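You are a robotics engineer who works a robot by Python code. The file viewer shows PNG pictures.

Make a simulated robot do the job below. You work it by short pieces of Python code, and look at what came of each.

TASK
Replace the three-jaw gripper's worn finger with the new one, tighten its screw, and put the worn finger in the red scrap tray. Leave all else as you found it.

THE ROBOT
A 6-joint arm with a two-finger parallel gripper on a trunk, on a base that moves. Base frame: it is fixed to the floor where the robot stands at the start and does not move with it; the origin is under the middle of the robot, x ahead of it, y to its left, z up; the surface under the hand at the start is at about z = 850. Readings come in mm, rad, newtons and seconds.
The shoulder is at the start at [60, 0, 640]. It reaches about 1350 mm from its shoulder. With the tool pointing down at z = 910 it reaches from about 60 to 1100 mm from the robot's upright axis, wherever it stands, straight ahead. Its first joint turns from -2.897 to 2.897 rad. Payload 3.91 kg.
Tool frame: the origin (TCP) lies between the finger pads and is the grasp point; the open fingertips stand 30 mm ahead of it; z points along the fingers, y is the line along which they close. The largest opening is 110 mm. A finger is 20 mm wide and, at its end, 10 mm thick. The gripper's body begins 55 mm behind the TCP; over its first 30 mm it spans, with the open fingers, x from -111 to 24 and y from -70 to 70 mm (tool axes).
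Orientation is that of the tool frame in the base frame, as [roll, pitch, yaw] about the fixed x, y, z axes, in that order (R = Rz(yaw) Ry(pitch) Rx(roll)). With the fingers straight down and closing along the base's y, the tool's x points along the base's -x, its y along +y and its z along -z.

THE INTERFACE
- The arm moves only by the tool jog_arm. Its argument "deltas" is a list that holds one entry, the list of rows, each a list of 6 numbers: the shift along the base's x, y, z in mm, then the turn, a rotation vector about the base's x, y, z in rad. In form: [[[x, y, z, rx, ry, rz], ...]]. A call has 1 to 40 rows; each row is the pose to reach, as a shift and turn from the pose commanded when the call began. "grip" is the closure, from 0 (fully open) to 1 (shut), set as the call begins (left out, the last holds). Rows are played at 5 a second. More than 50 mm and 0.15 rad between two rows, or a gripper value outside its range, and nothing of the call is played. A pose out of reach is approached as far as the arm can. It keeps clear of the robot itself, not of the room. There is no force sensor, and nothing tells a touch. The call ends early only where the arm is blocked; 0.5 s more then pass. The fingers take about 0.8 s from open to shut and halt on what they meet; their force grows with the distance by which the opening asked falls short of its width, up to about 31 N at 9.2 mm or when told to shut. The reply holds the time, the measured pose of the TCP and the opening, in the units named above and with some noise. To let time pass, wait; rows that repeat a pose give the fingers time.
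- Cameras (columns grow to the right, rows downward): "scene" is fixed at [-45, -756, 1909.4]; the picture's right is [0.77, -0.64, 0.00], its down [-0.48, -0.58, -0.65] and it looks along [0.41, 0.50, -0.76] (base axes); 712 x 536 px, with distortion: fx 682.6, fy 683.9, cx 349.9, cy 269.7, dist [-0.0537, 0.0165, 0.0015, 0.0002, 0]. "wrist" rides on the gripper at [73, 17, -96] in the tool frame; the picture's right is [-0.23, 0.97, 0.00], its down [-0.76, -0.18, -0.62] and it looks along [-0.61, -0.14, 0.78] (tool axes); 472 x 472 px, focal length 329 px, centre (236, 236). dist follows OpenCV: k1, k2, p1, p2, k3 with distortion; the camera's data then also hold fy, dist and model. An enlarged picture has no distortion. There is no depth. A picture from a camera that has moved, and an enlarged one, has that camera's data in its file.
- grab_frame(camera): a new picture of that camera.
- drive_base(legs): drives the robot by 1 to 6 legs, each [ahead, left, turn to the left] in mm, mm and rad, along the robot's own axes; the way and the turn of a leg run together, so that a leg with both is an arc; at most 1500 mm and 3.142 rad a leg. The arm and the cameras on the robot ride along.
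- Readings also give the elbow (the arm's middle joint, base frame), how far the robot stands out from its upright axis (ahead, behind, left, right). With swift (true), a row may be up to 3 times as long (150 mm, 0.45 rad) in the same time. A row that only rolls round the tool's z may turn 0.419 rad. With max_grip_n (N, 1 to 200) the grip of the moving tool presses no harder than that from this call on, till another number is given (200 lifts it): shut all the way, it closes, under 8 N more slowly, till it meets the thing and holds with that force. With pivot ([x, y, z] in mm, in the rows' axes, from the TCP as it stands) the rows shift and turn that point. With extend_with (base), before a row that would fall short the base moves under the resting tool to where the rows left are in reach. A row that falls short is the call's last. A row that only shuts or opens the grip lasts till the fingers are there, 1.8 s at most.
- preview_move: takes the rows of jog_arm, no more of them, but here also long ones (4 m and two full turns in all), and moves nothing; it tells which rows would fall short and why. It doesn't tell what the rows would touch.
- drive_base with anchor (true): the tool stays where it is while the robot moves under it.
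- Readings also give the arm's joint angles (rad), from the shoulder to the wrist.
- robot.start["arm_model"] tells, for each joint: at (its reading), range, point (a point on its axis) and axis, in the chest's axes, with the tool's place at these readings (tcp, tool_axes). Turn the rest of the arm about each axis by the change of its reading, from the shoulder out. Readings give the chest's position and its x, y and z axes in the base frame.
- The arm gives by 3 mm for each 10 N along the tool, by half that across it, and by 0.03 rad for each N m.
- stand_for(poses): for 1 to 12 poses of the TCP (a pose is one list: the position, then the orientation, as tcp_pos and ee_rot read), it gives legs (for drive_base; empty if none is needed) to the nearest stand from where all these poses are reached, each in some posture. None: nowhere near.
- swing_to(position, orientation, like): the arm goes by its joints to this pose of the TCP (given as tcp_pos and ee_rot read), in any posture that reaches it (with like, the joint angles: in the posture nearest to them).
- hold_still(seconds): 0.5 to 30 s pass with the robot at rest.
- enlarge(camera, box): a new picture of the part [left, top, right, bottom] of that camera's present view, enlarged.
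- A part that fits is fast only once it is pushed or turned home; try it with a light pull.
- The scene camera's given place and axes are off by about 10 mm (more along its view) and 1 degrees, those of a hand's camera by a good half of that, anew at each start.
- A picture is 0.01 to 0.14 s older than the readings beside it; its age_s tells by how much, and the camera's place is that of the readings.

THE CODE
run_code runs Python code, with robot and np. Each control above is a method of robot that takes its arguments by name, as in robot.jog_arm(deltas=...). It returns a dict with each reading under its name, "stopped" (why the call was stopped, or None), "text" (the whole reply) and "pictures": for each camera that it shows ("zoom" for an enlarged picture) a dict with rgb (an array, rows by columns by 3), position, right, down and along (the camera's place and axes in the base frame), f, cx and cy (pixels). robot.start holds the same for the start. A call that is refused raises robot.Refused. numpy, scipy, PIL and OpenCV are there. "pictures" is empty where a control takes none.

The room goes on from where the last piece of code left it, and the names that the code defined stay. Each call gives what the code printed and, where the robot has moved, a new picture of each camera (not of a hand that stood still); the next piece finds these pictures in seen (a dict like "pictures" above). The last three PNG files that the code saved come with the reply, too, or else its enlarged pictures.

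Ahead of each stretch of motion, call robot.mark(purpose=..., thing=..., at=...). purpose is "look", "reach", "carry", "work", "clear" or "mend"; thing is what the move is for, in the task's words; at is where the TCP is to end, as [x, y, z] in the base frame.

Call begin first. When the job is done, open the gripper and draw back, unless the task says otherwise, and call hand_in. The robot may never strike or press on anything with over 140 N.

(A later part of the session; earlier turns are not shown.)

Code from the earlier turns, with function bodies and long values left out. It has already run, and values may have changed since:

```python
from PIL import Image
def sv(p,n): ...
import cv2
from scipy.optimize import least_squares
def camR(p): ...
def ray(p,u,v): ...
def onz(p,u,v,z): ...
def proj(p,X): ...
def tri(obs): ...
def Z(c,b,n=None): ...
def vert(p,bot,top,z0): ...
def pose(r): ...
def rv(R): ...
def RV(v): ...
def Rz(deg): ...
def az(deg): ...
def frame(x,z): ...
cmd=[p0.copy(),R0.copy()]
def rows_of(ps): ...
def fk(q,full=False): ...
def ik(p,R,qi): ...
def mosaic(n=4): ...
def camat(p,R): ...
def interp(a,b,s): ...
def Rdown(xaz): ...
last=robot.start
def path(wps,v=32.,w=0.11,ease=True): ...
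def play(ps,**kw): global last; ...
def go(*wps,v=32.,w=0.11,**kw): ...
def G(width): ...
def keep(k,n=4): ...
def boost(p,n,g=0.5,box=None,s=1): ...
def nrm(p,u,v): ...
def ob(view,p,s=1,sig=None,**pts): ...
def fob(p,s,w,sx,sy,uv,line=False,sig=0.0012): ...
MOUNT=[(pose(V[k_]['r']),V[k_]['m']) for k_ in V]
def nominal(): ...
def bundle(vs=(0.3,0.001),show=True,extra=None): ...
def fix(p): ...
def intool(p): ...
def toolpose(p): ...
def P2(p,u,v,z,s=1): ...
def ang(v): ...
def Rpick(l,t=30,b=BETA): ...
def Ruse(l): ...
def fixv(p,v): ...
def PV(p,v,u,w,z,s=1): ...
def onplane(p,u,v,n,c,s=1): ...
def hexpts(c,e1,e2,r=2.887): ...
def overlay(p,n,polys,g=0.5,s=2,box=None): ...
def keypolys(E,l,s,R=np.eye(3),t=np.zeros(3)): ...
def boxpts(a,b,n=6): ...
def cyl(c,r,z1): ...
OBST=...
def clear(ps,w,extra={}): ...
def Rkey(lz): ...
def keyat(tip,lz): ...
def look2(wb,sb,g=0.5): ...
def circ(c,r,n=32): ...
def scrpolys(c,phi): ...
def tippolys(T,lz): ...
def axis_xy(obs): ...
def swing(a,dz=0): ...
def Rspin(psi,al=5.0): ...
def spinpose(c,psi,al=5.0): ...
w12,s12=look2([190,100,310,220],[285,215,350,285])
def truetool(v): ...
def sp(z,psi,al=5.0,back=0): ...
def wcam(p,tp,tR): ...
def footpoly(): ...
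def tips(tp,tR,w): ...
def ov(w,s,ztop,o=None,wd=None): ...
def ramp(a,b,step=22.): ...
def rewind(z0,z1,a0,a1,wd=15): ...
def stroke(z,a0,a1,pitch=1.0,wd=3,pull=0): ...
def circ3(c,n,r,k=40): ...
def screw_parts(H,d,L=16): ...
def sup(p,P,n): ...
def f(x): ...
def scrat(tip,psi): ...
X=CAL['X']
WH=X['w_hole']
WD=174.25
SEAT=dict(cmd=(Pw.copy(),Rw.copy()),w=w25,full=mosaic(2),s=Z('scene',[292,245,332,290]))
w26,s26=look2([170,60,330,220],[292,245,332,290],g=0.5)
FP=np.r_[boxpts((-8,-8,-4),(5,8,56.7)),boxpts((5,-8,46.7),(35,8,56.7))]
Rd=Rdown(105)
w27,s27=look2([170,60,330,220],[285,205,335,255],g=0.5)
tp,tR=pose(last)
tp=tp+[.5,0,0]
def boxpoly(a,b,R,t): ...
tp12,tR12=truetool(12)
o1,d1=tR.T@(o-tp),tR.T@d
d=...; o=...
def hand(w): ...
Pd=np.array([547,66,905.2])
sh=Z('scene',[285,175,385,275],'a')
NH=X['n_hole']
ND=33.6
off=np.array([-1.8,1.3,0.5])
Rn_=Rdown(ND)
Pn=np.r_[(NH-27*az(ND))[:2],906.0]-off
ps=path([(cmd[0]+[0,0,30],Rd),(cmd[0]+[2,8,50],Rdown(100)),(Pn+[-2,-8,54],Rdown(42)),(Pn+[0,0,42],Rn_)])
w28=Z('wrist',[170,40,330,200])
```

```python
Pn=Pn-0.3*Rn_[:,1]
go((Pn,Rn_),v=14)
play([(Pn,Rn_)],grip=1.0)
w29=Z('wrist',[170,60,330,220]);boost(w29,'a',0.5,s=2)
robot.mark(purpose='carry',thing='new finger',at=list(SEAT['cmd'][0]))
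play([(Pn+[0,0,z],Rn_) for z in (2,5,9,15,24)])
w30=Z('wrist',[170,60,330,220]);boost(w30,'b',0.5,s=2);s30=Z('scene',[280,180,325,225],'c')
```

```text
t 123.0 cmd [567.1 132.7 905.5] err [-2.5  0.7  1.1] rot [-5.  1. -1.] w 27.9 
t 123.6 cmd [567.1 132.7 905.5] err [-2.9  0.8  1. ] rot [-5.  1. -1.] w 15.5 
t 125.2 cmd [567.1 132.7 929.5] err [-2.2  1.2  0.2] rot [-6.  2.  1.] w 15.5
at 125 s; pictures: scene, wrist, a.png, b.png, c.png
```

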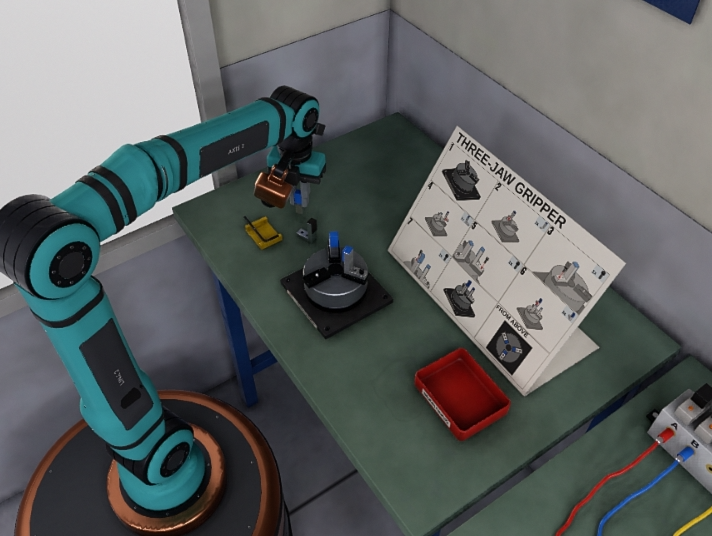

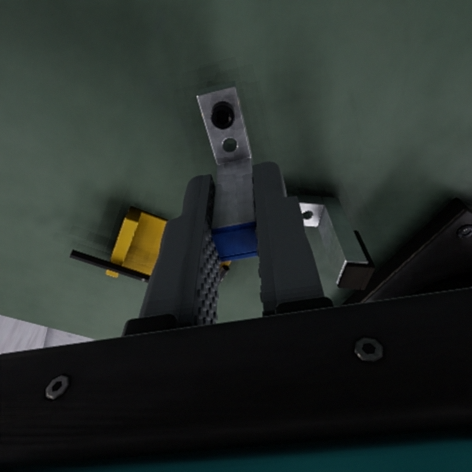

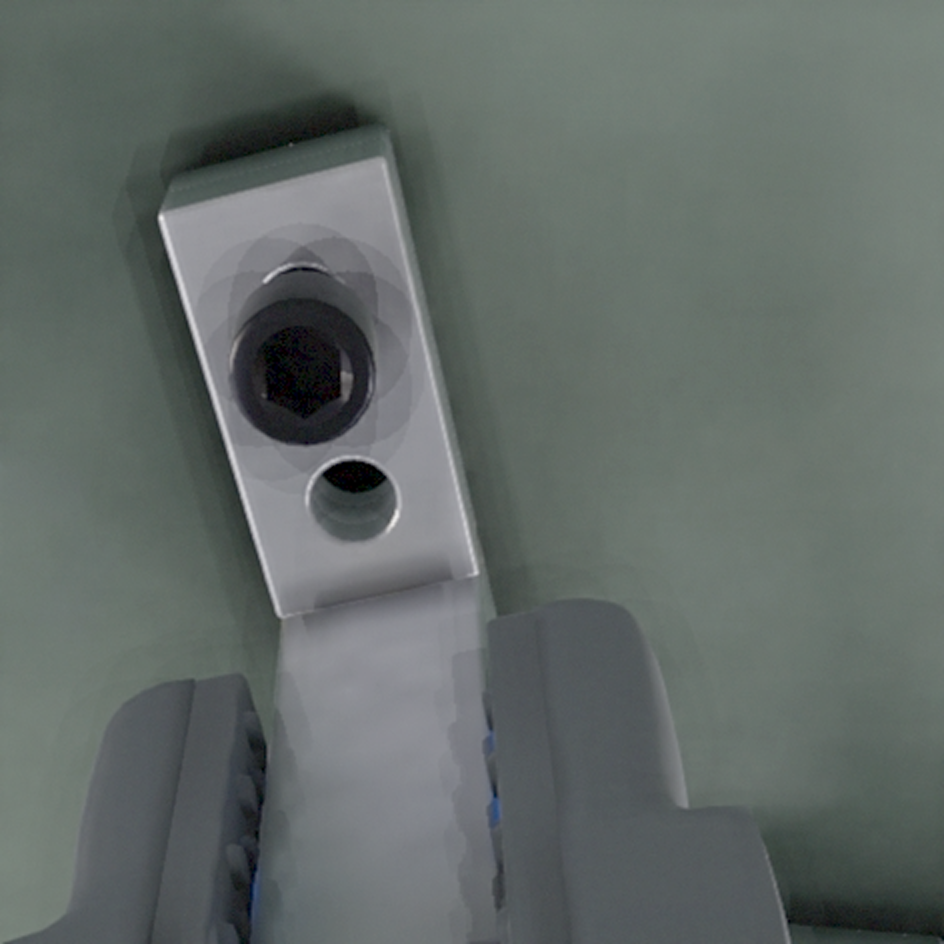

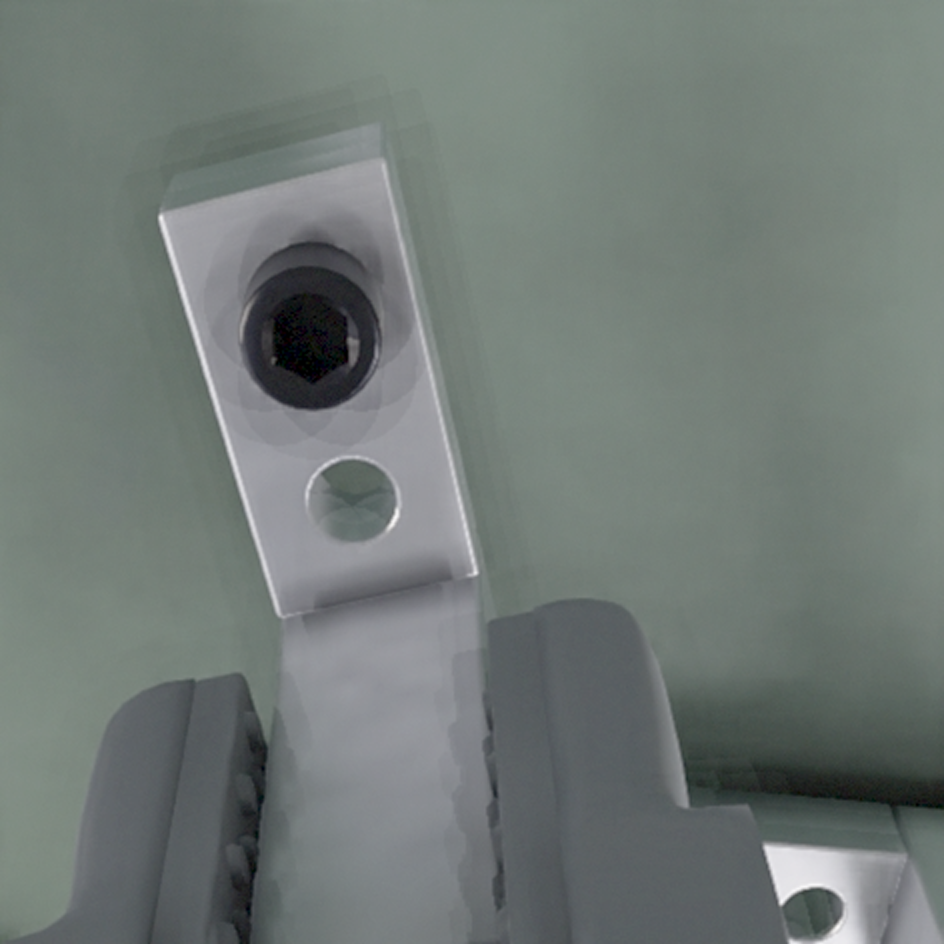

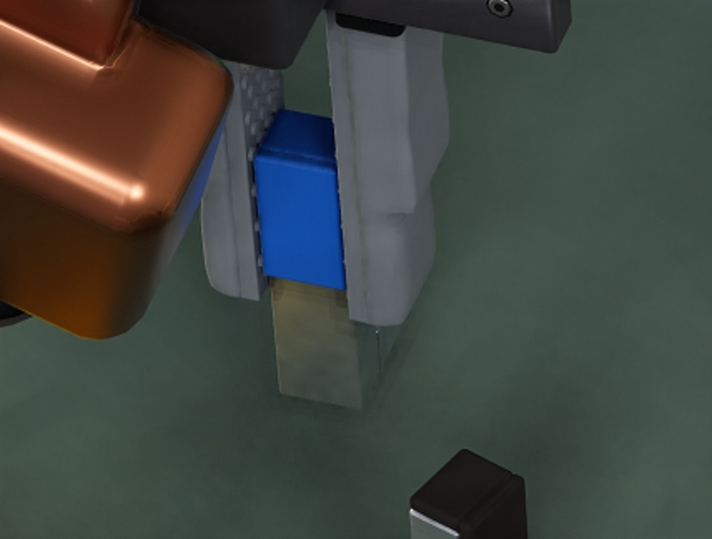

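```python
FM=np.array([[8,-8,0],[8,8,0],[-14,0,0],[-22,-8,0],[-22,8,0.]])*[1,.985,1]
def fitfoot(p,uv,z=None):
    T=intool(p)
    def f(x):
        P=FM@Rz(x[3]).T+x[:3];return np.r_[(proj(T,P)*2-.5-np.array(uv)).ravel()/1.5,(x[2]-46.7)/0.4]
    s=least_squares(f,[27,0,46,0]);return s.x,s.fun.round(1)
a=fitfoot(w26,[(172,214),(394,161),(360,505),(285,618),(481,577)]);b=fitfoot(w30,[(161,215),(384,159),(353,500),(279,615),(476,574)]);print(a,b)
a,b=a[0],b[0]
Pw,Rw=SEAT['cmd']
Rs=Rw@Rz(a[3]-b[3]);pin_a=a[:3]+Rz(a[3])@[-14,0,0];pin_b=b[:3]+Rz(b[3])@[-14,0,0]
Ps=Pw+Rw@pin_a-Rs@pin_b;print(Ps-Pw,a[3]-b[3])
del OBST['newf']
FP2=np.r_[FP,[[27,0,63]]]
ps=path([(np.array([560,128,965.]),Rdown(45)),(np.array([505,70,1025.]),Rdown(95)),(np.array([455,-5,1030.]),Rdown(145)),(Ps+[-9,12,30],Rdown(171)),(Ps+[0,0,19],Rs)])+[(Ps+[0,0,14],Rs)]
print(len(ps),clear(ps,16,dict(part=FP2)))
```

```text
(array([27.731,  0.404, 45.745,  0.277]), array([-1.4,  3.1,  2.5,  2.3, -1.2, -4.4, -1.8, -0.9,  1.8, -1.1, -2.4])) (array([27.935, -0.207, 45.988, -0.284]), array([-0.7,  2. ,  1.8,  1.7, -1.1, -2.8, -1.3, -0.1,  1.2, -1.6, -1.8]))
[0.237 0.315 0.243] 0.5610524185107633
26 {'body': (64.4, 'p3', 25), 'copper': (59.4, 'p3', 25), 'cam': (117.8, 'p2', 25), 'fing': (11.6, 'p2', 24), 'part': (4.4, 'chuck', 25)}
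at 125 s; pictures: none, as the robot has not moved
```

```python
play(ps)
w31,s31=look2([170,60,330,220],[292,245,332,290],g=0.5)
```

```text
t 131.0 cmd [465.9 -76.1 999.4] err [-1.6 -0.   0.8] rot [-0.  3. -0.] w 15.5 
off [-0.23  1.34  0.01] [-2.6  1.   0.7]
at 131 s; pictures: scene, wrist, a.png, b.png
```

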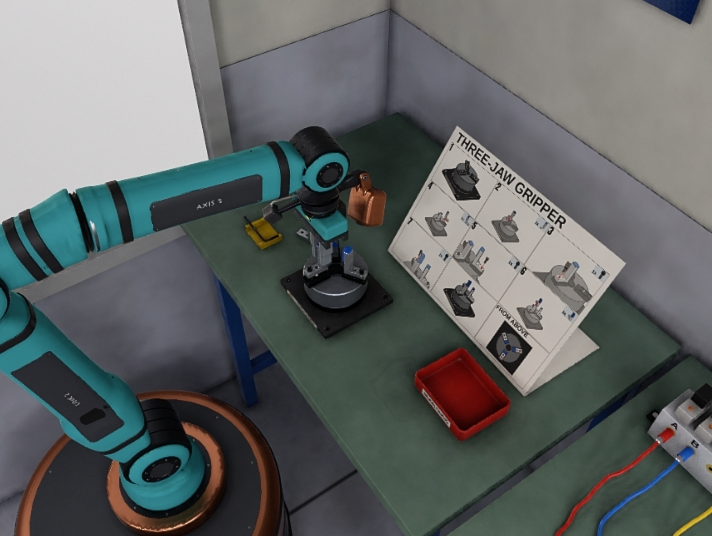

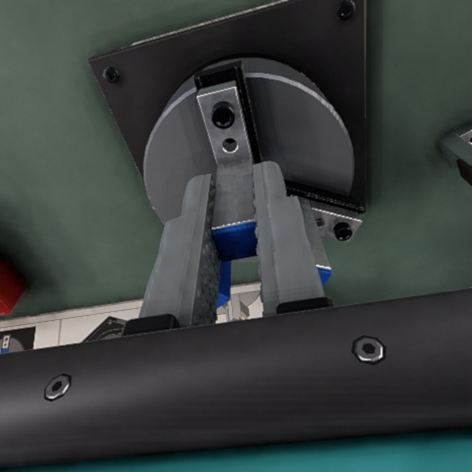

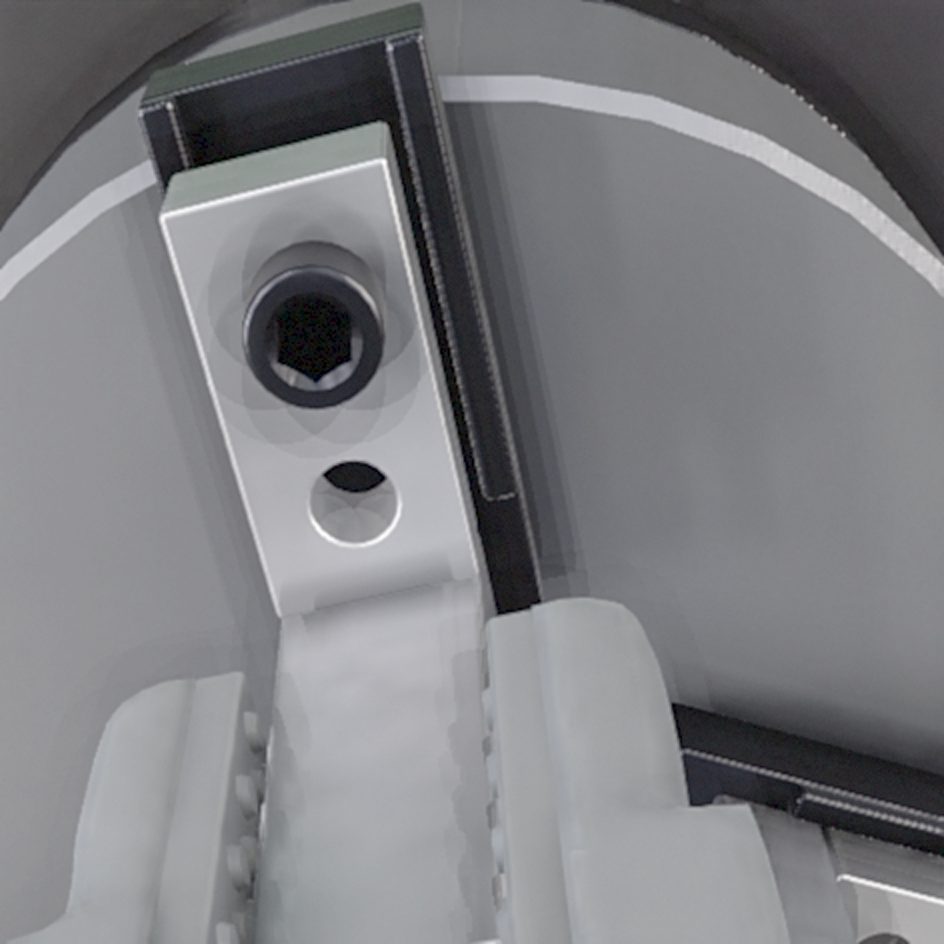

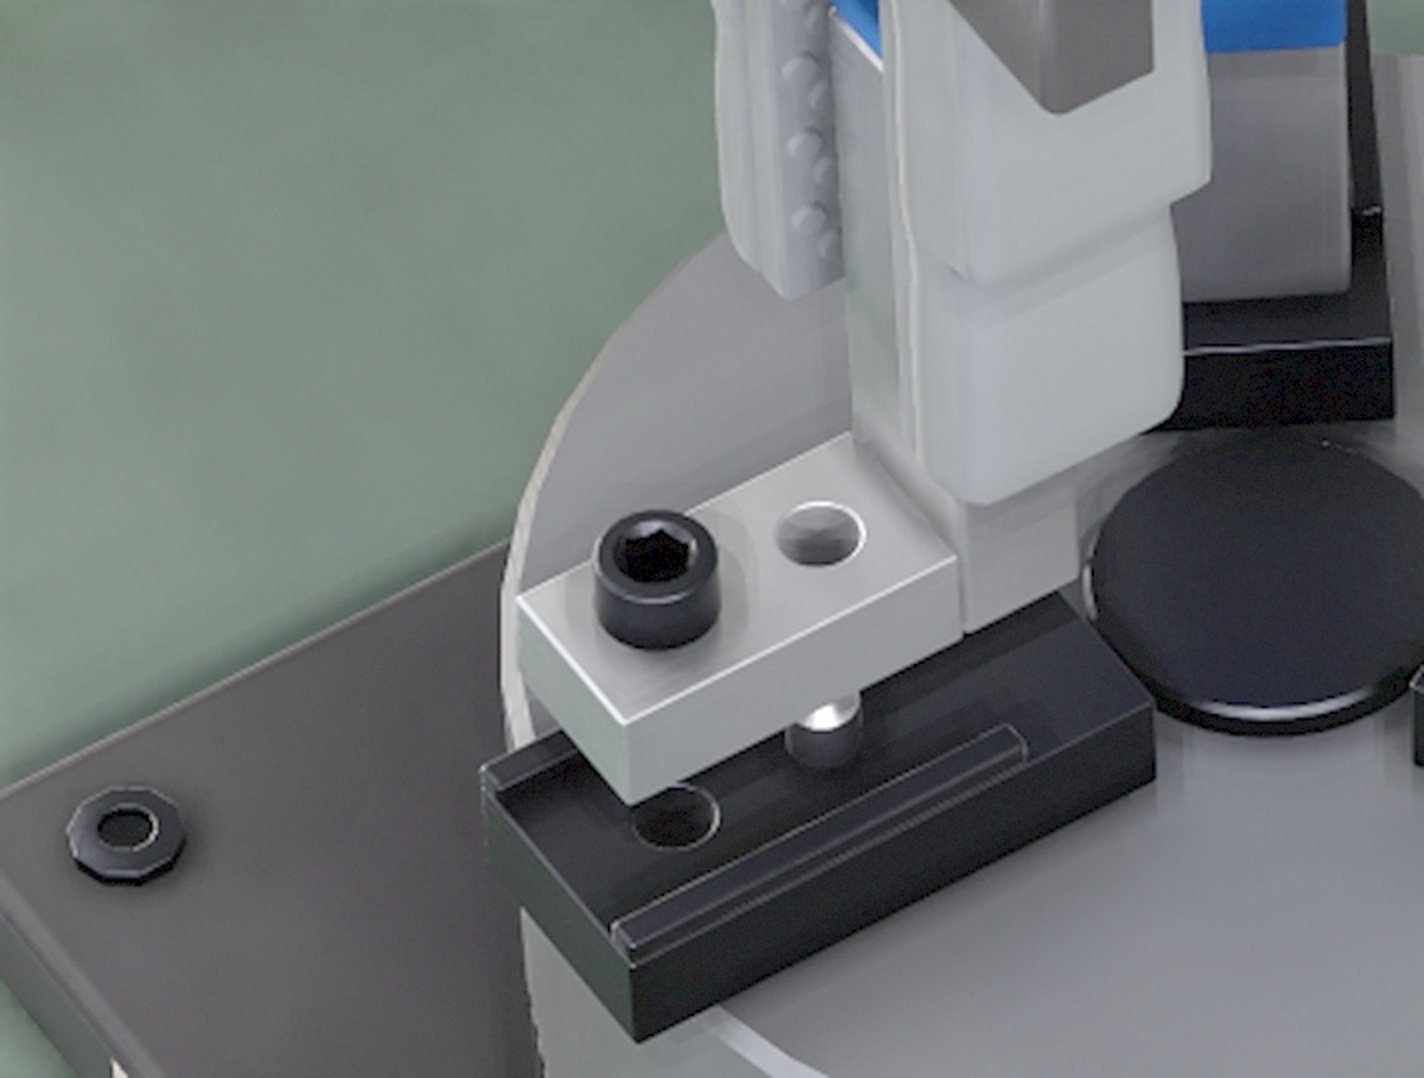

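```python
for nm,s_,uvs in (('worn',s26,[(515,604),(623,730),(952,566),(818,541)]),('new',s31,[(518,596),(626,722),(955,556),(821,534)])):
    print(nm,[(onz(fix(s_),(u+.5)/2,(v+.5)/2,939.3+(13.7 if nm=='worn' else 14.4))-X[n])[:2].round(2) for (u,v),n in zip(uvs,('w_ey','w_em','w_pm','w_pin'))])
Ps=Ps+[-0.25,0,0]
play([(Ps+[0,0,z],Rs) for z in (11.5,9,7,5,3,1,-0.8,-1.8,-1.8)])
w32,s32=look2([170,60,330,220],[292,245,332,290],g=0.5)
```

```text
worn [array([ 0.08, -0.25]), array([ 0.28, -0.35]), array([-0.06, -0.32]), array([ 0.23, -0.26])]
new [array([ 0.41, -0.25]), array([ 0.61, -0.35]), array([ 0.39, -0.16]), array([ 0.5 , -0.34])]
t 132.8 cmd [465.7 -76.1 983.6] err [-1.5  0.8  3.5] rot [-2.  5. -2.] w 15.5 
off [-0.41  0.36  3.19] [ 0.7  5.9 -2. ]
at 133 s; pictures: scene, wrist, a.png, b.png
```

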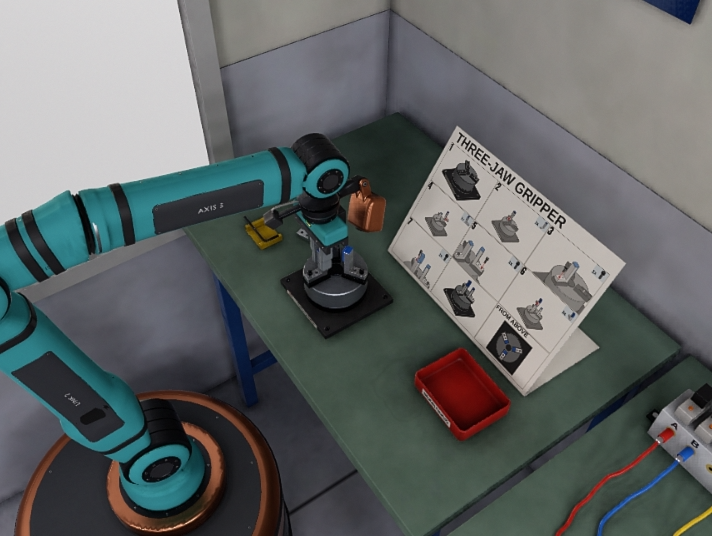

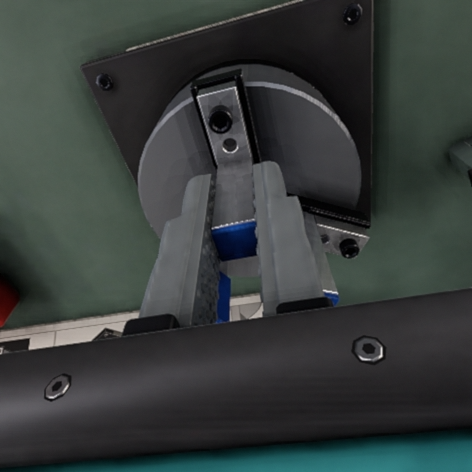

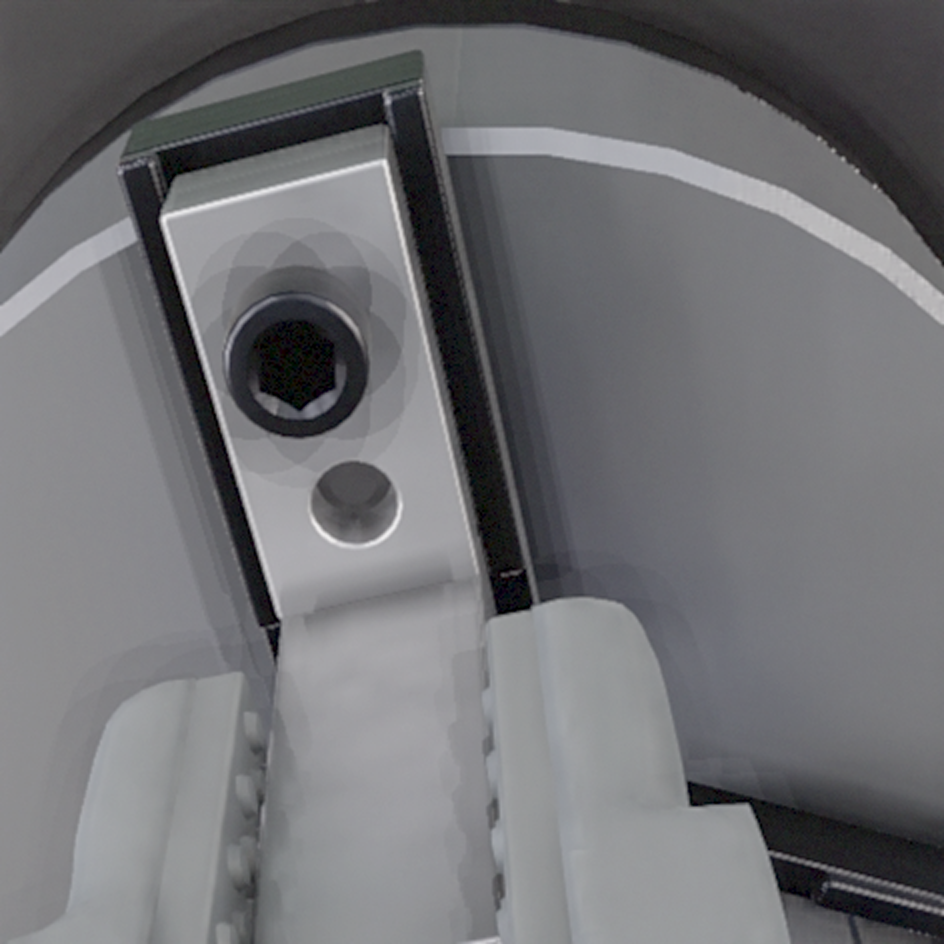

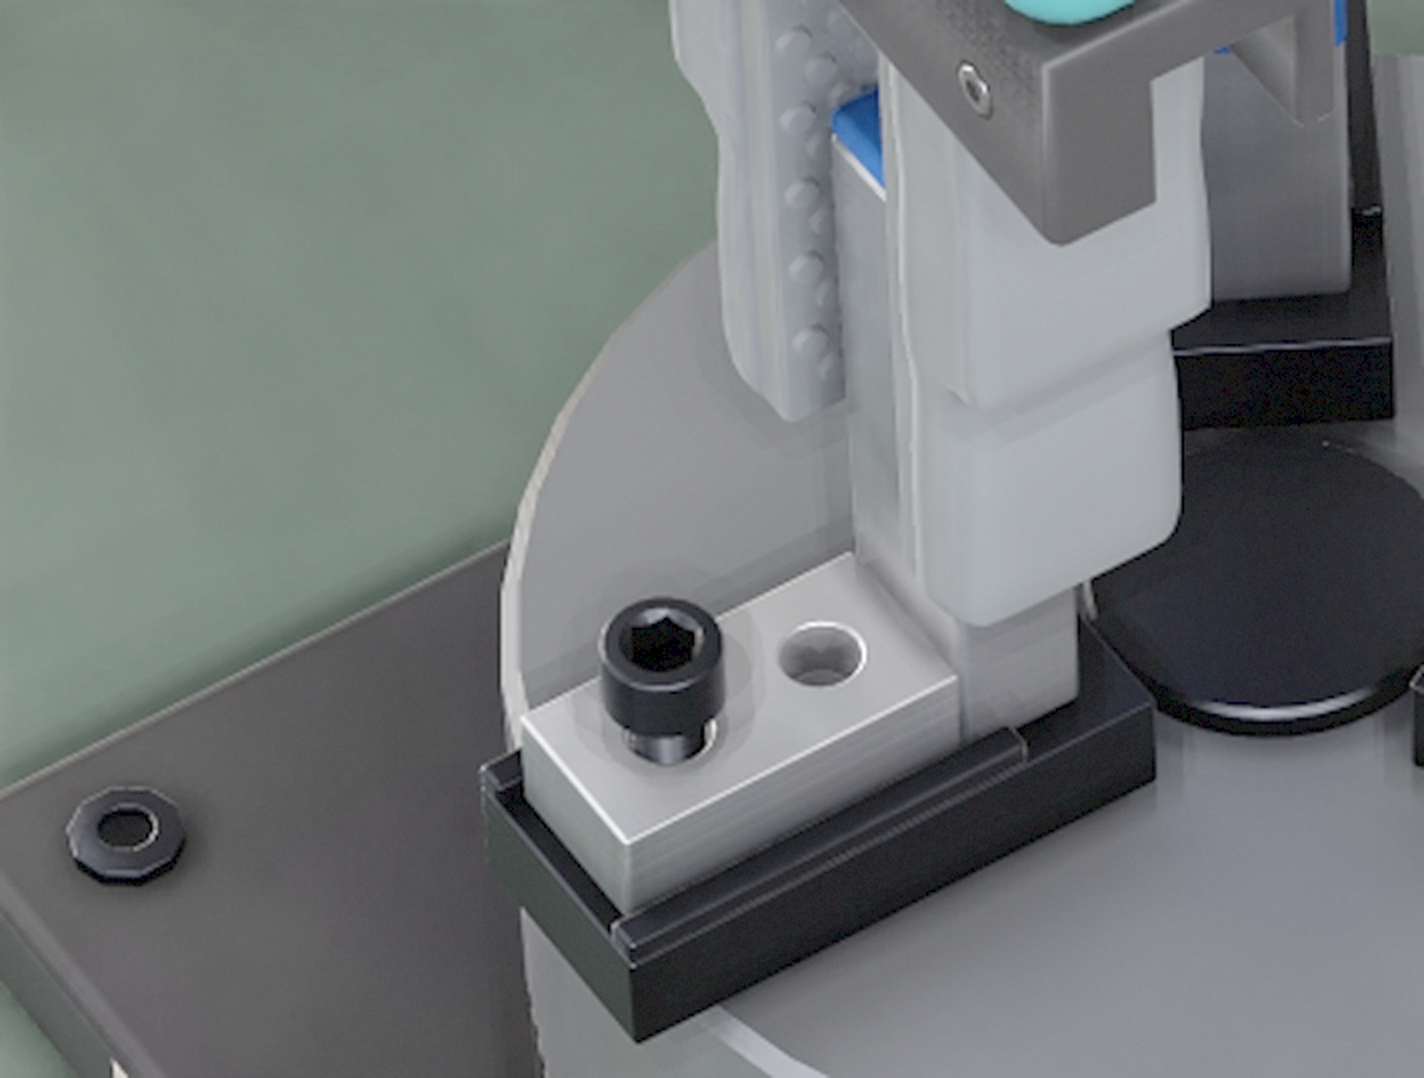

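```python
def side(ps_,n,box,s=4,g=0.5):
    ims=[cv2.resize((((np.asarray(p['rgb'])/255.)**g)*255).astype('uint8')[box[1]:box[3],box[0]:box[2]],None,fx=s,fy=s,interpolation=cv2.INTER_CUBIC) for p in ps_];Image.fromarray(np.concatenate(ims,1)).save(n+'.png')
def blend(a,b,n,box,s=4):
    A_,B_=[cv2.cvtColor((((np.asarray(p['rgb'])/255.)**.5)*255).astype('uint8'),cv2.COLOR_RGB2GRAY)[box[1]:box[3],box[0]:box[2]] for p in (a,b)]
    Image.fromarray(cv2.resize(np.dstack([A_,B_,B_]),None,fx=s,fy=s,interpolation=cv2.INTER_CUBIC)).save(n+'.png')
blend(SEAT['s'],s32,'a',[230,250,560,500])
print(PV(s32,'S',663,642,950,2) if 0 else '')
o,d=ray(fix(s32),663.5/2,642.5/2);t=((WH-o)[:2]@d[:2])/(d[:2]@d[:2]);print('head top',o+t*d)
```

```text
head top [437.175 -72.415 950.111]
at 133 s; pictures: a.png
```

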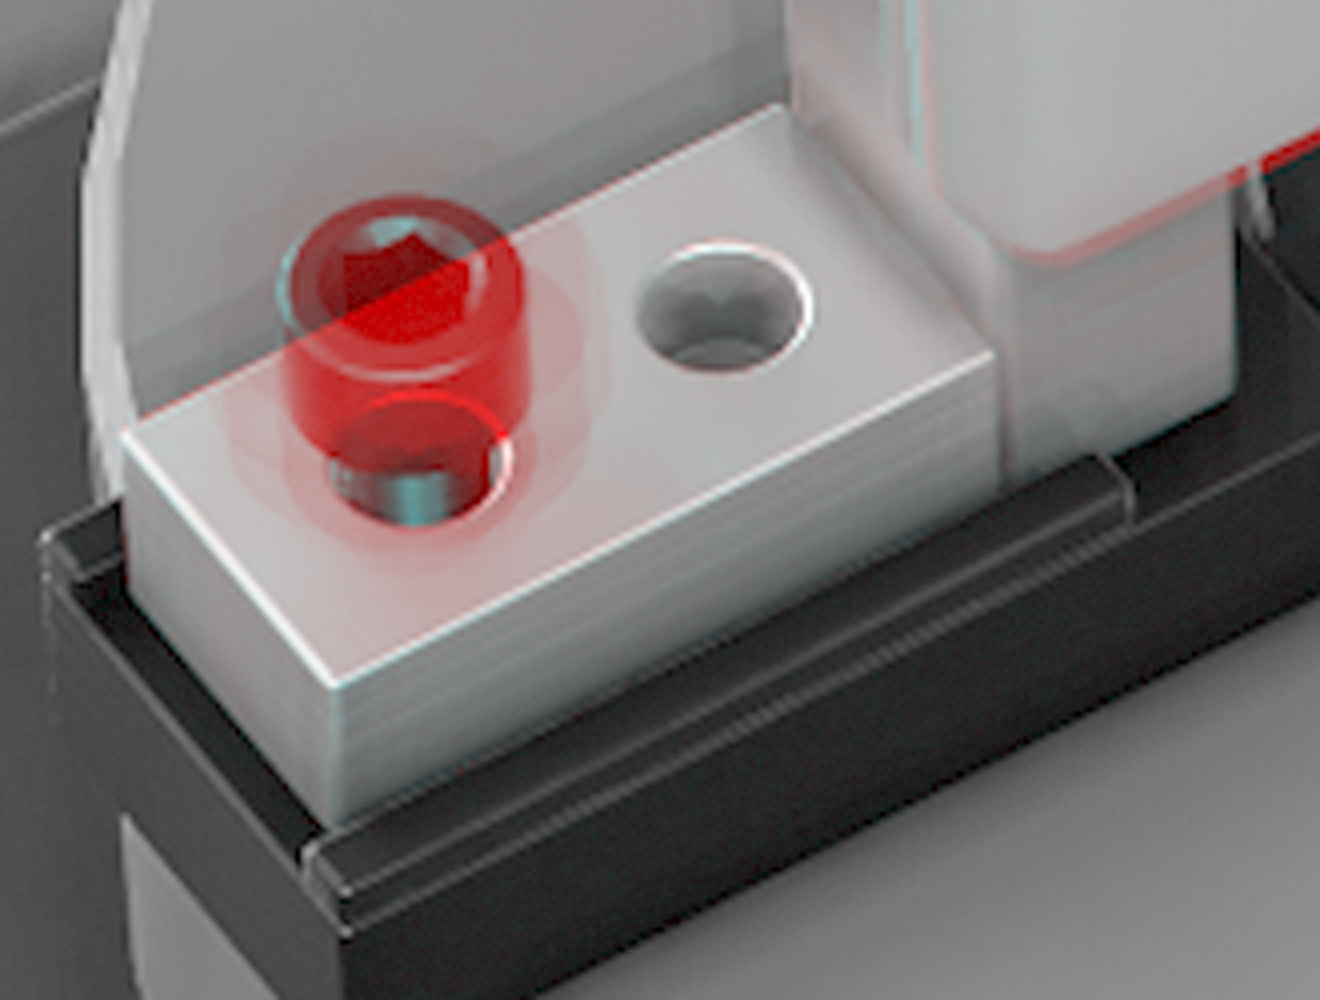

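```python
robot.mark(purpose='clear',thing='new finger',at=list(Ps+[0,0,1]))
play([(Ps+[0,0,0.3],Rs)],grip=G(23))
off=np.array([-1.6,0.5,1.5])
robot.mark(purpose='reach',thing="new finger's screw",at=list(sp(947,174,0)[0]))
play([(Ps+[0,0,1.5]+4*az(WD),Rs),(Ps+[0,0,2]+13*az(WD),Rs),(Ps+[0,0,0]+22*az(WD),Rs)])
play([sp(953,174,0),sp(949,174,0),sp(947,174,0),sp(947,174,0)],grip=G(15))
w33,s33=look2([195,145,275,225],[292,245,332,290]);ov(w33,s33,950.1)
```

```text
t 133.5 cmd [465.7 -76.1 985.7] err [-1.9  0.4  1.3] rot [ 4.  2. -0.] w 22.4 
t 134.7 cmd [443.8 -73.9 985.4] err [-1.9  0.9  0.4] rot [ 4. -0. -0.] w 22.4 
t 135.7 cmd [438.4 -73.3 973.5] err [-1.7  1.3  0.8] rot [6. 0. 2.] w 14.6 
off [-1.71  1.27  0.49] [5.4 1.2 1.3]
at 136 s; pictures: scene, wrist, a.png, b.png
```

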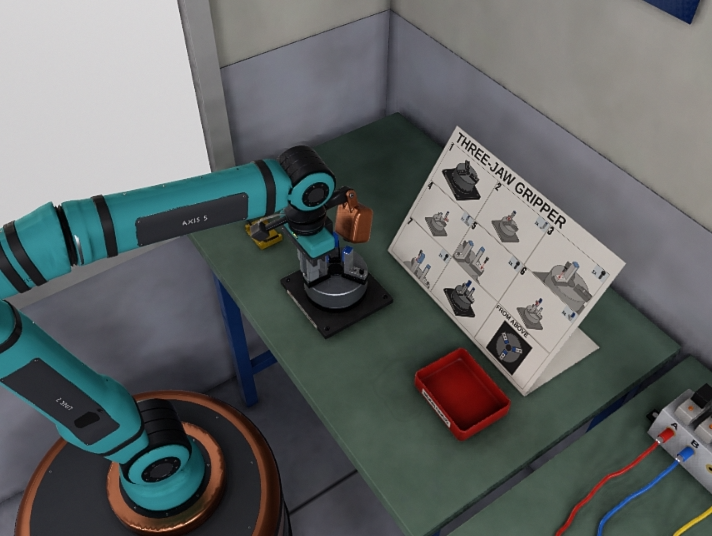

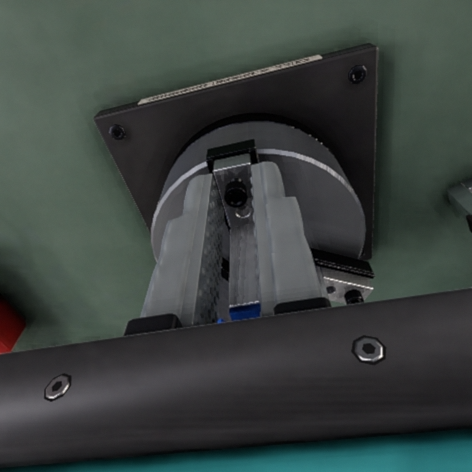

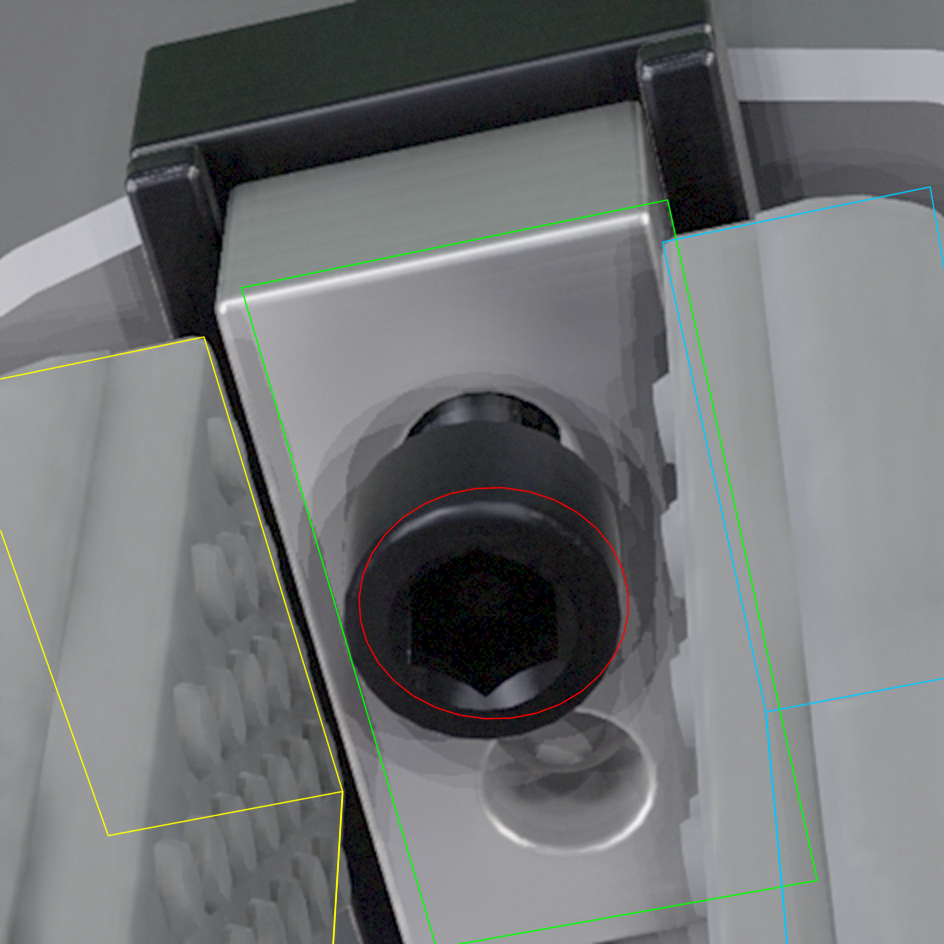

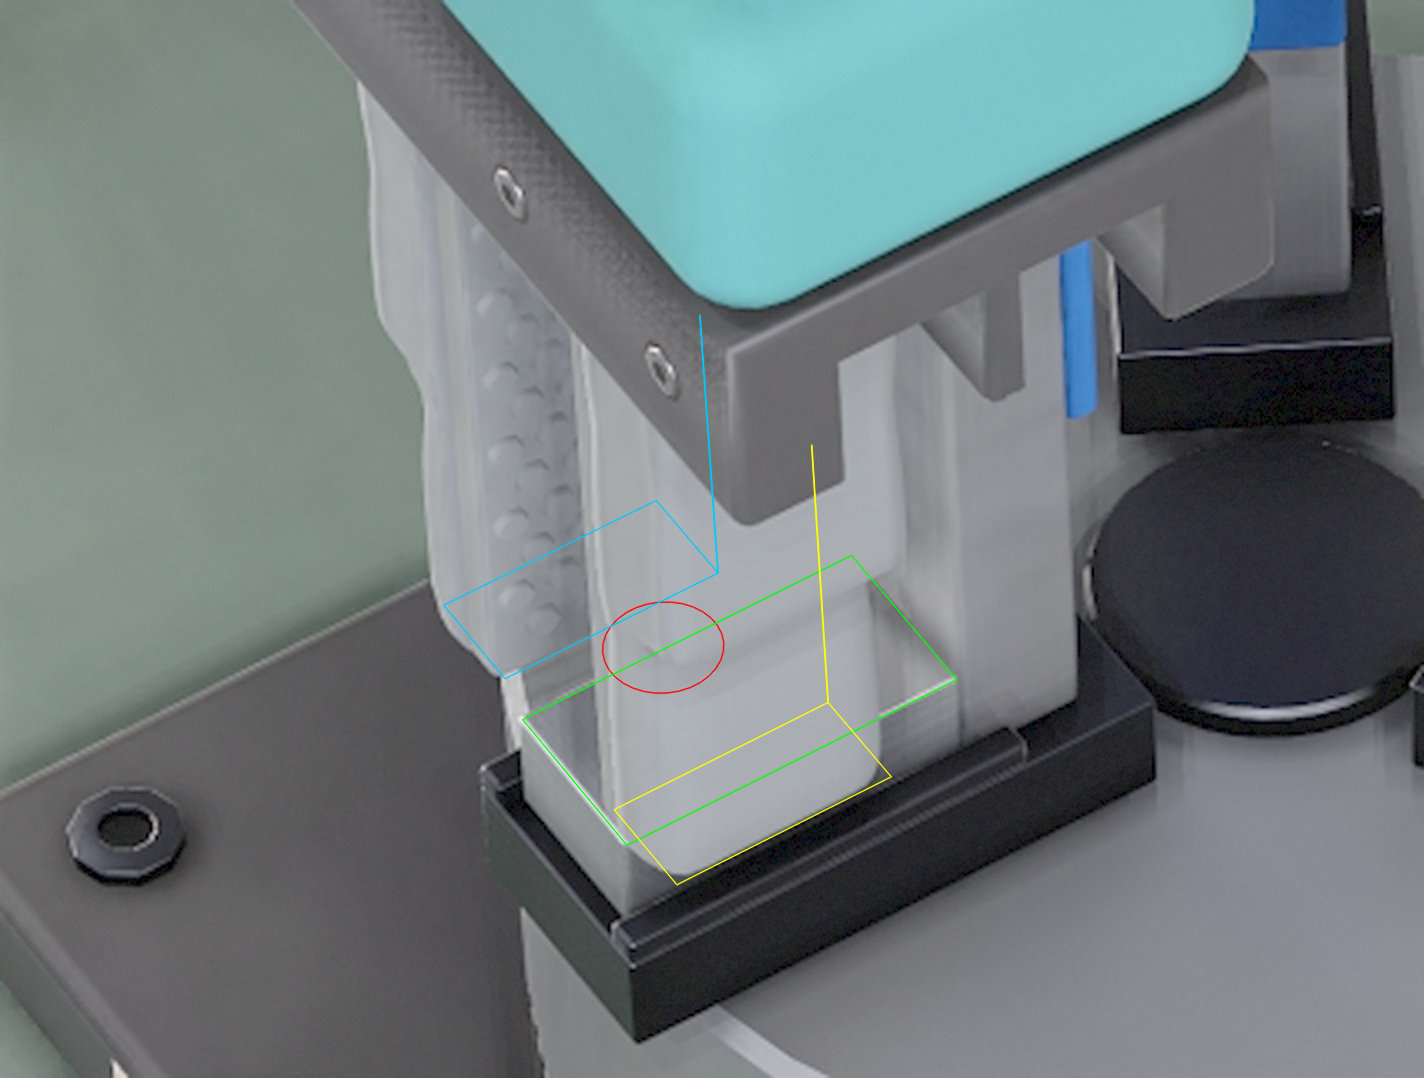

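```python
robot.mark(purpose='work',thing="new finger's screw",at=list(sp(943,4)[0]))
def sh_(pr,d): return (pr[0]+np.array(d,float),pr[1])
play([sh_(sp(947.2,174,0),[.3,-.4,0])],grip=G(3))
ps=[sh_(sp(946.6,171,0),[.3,-.4,0]),sh_(sp(946.1,163.5,1.0),[.3,-.4,0]),sh_(sp(946,156,2.3),[.2,-.3,0]),sh_(sp(946,148.5,3.6),[.1,-.2,0]),sp(946,141,5)]
ps+=[sp(946+(a-141)/360,a) for a in ramp(141,4,23.)]
play(ps)
w34,s34=look2([205,160,265,220],[292,245,332,290],g=0.4)
```

```text
t 136.3 cmd [438.8 -73.7 973.7] err [-2.1  1.2  0.5] rot [4. 3. 2.] w 8.8 
t 139.4 cmd [436. -73. 972.] err [-2.1  1.   0.4] rot [-0. -3. -1.] w 8.5 
off [-0.96  1.45  1.46] [ 1.  -2.7  0.6]
at 139 s; pictures: scene, wrist, a.png, b.png
```

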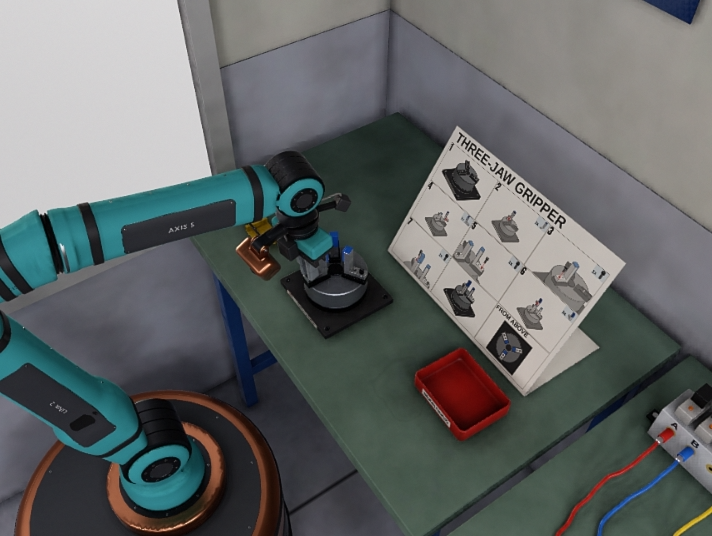

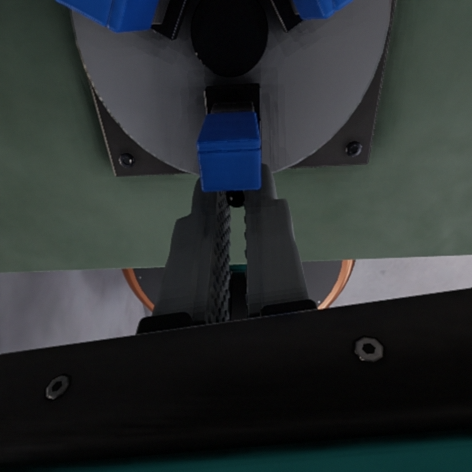

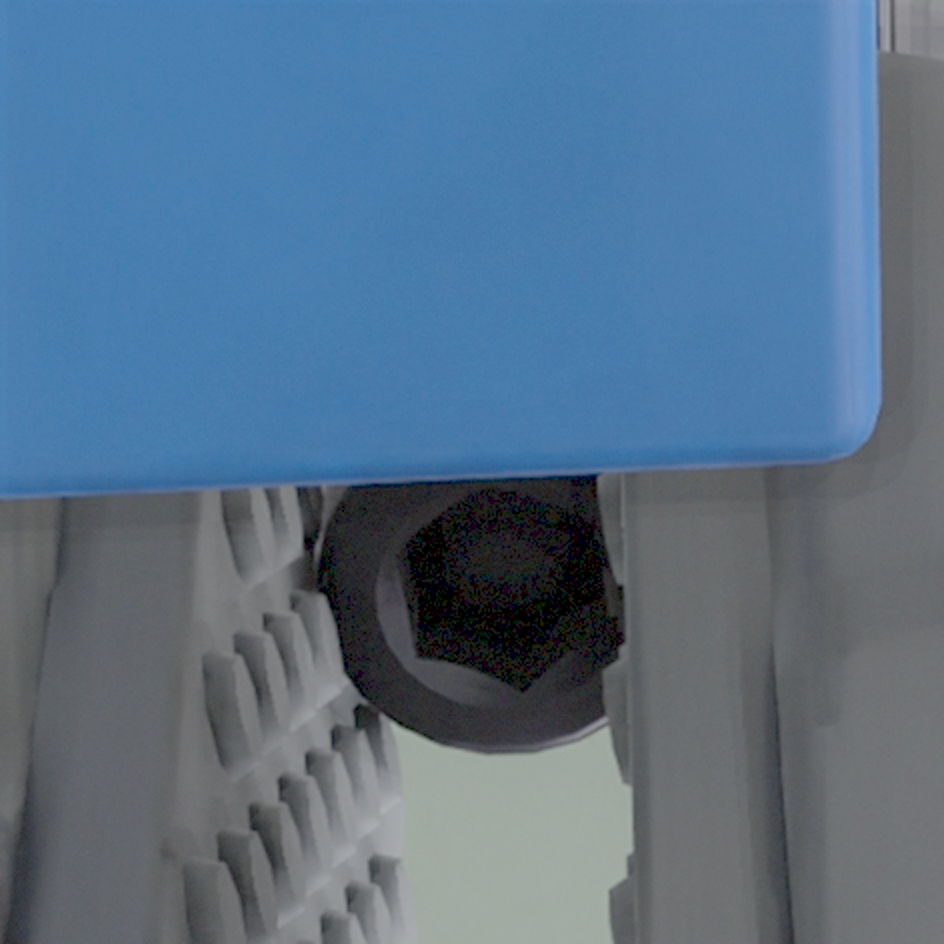

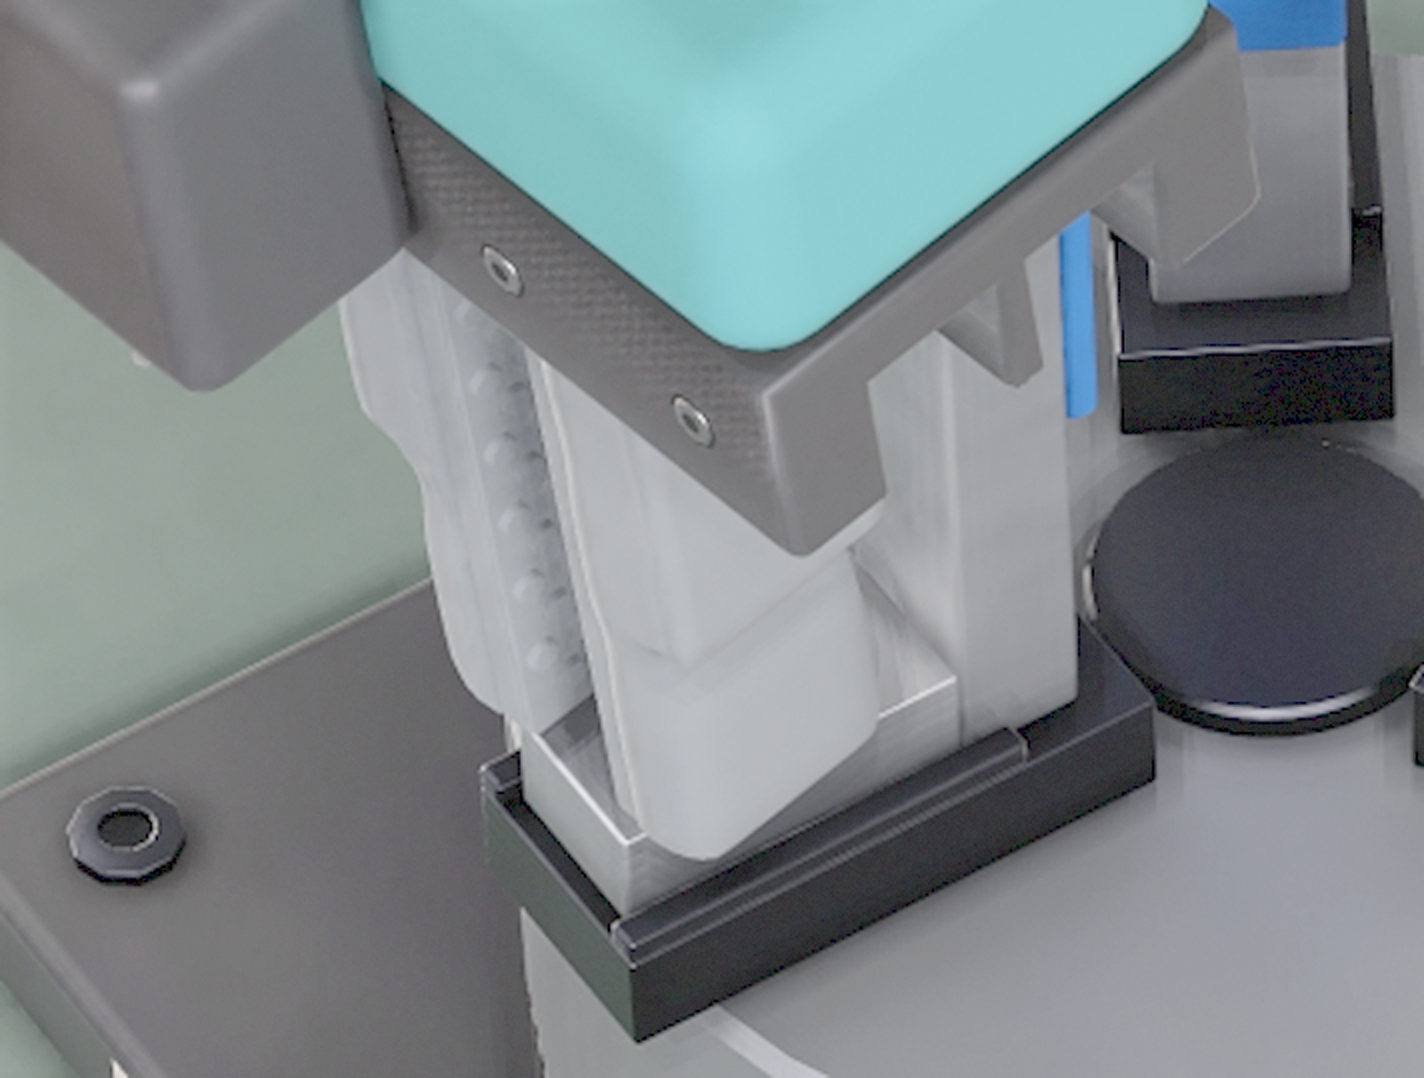

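```python
zg=945.6
rewind(zg,946.4,4,334)
w35=Z('wrist',[205,160,265,220]);boost(w35,'a',0.4,s=2)
zg=stroke(946.4,334,4,pitch=1.3)
rewind(zg,945.5,4,334)
w36=Z('wrist',[205,160,265,220]);boost(w36,'b',0.4,s=2)
```

```text
t 139.9 cmd [436. -73. 972.] err [-2.5  0.8  0.4] rot [-0. -1. -1.] w 14.4 
t 144.4 cmd [436.  -73.  972.8] err [-2.6  1.5  0. ] rot [-2.  2. -3.] w 14.4 
t 145.1 cmd [436.  -73.  972.8] err [-2.9  0.6  1. ] rot [-2.  2. -3.] w 9.0 
t 149.0 cmd [436.  -73.  971.6] err [-1.9  0.7  0.9] rot [-7.  1.  4.] w 8.7 
t 149.8 cmd [436.  -73.  971.6] err [-2.   0.9  0.9] rot [-0. -1.  4.] w 15.0 
t 154.3 cmd [436.  -73.  971.9] err [-2.6  1.  -0.1] rot [ 1. -2. -2.] w 15.0
at 154 s; pictures: scene, wrist, a.png, b.png
```

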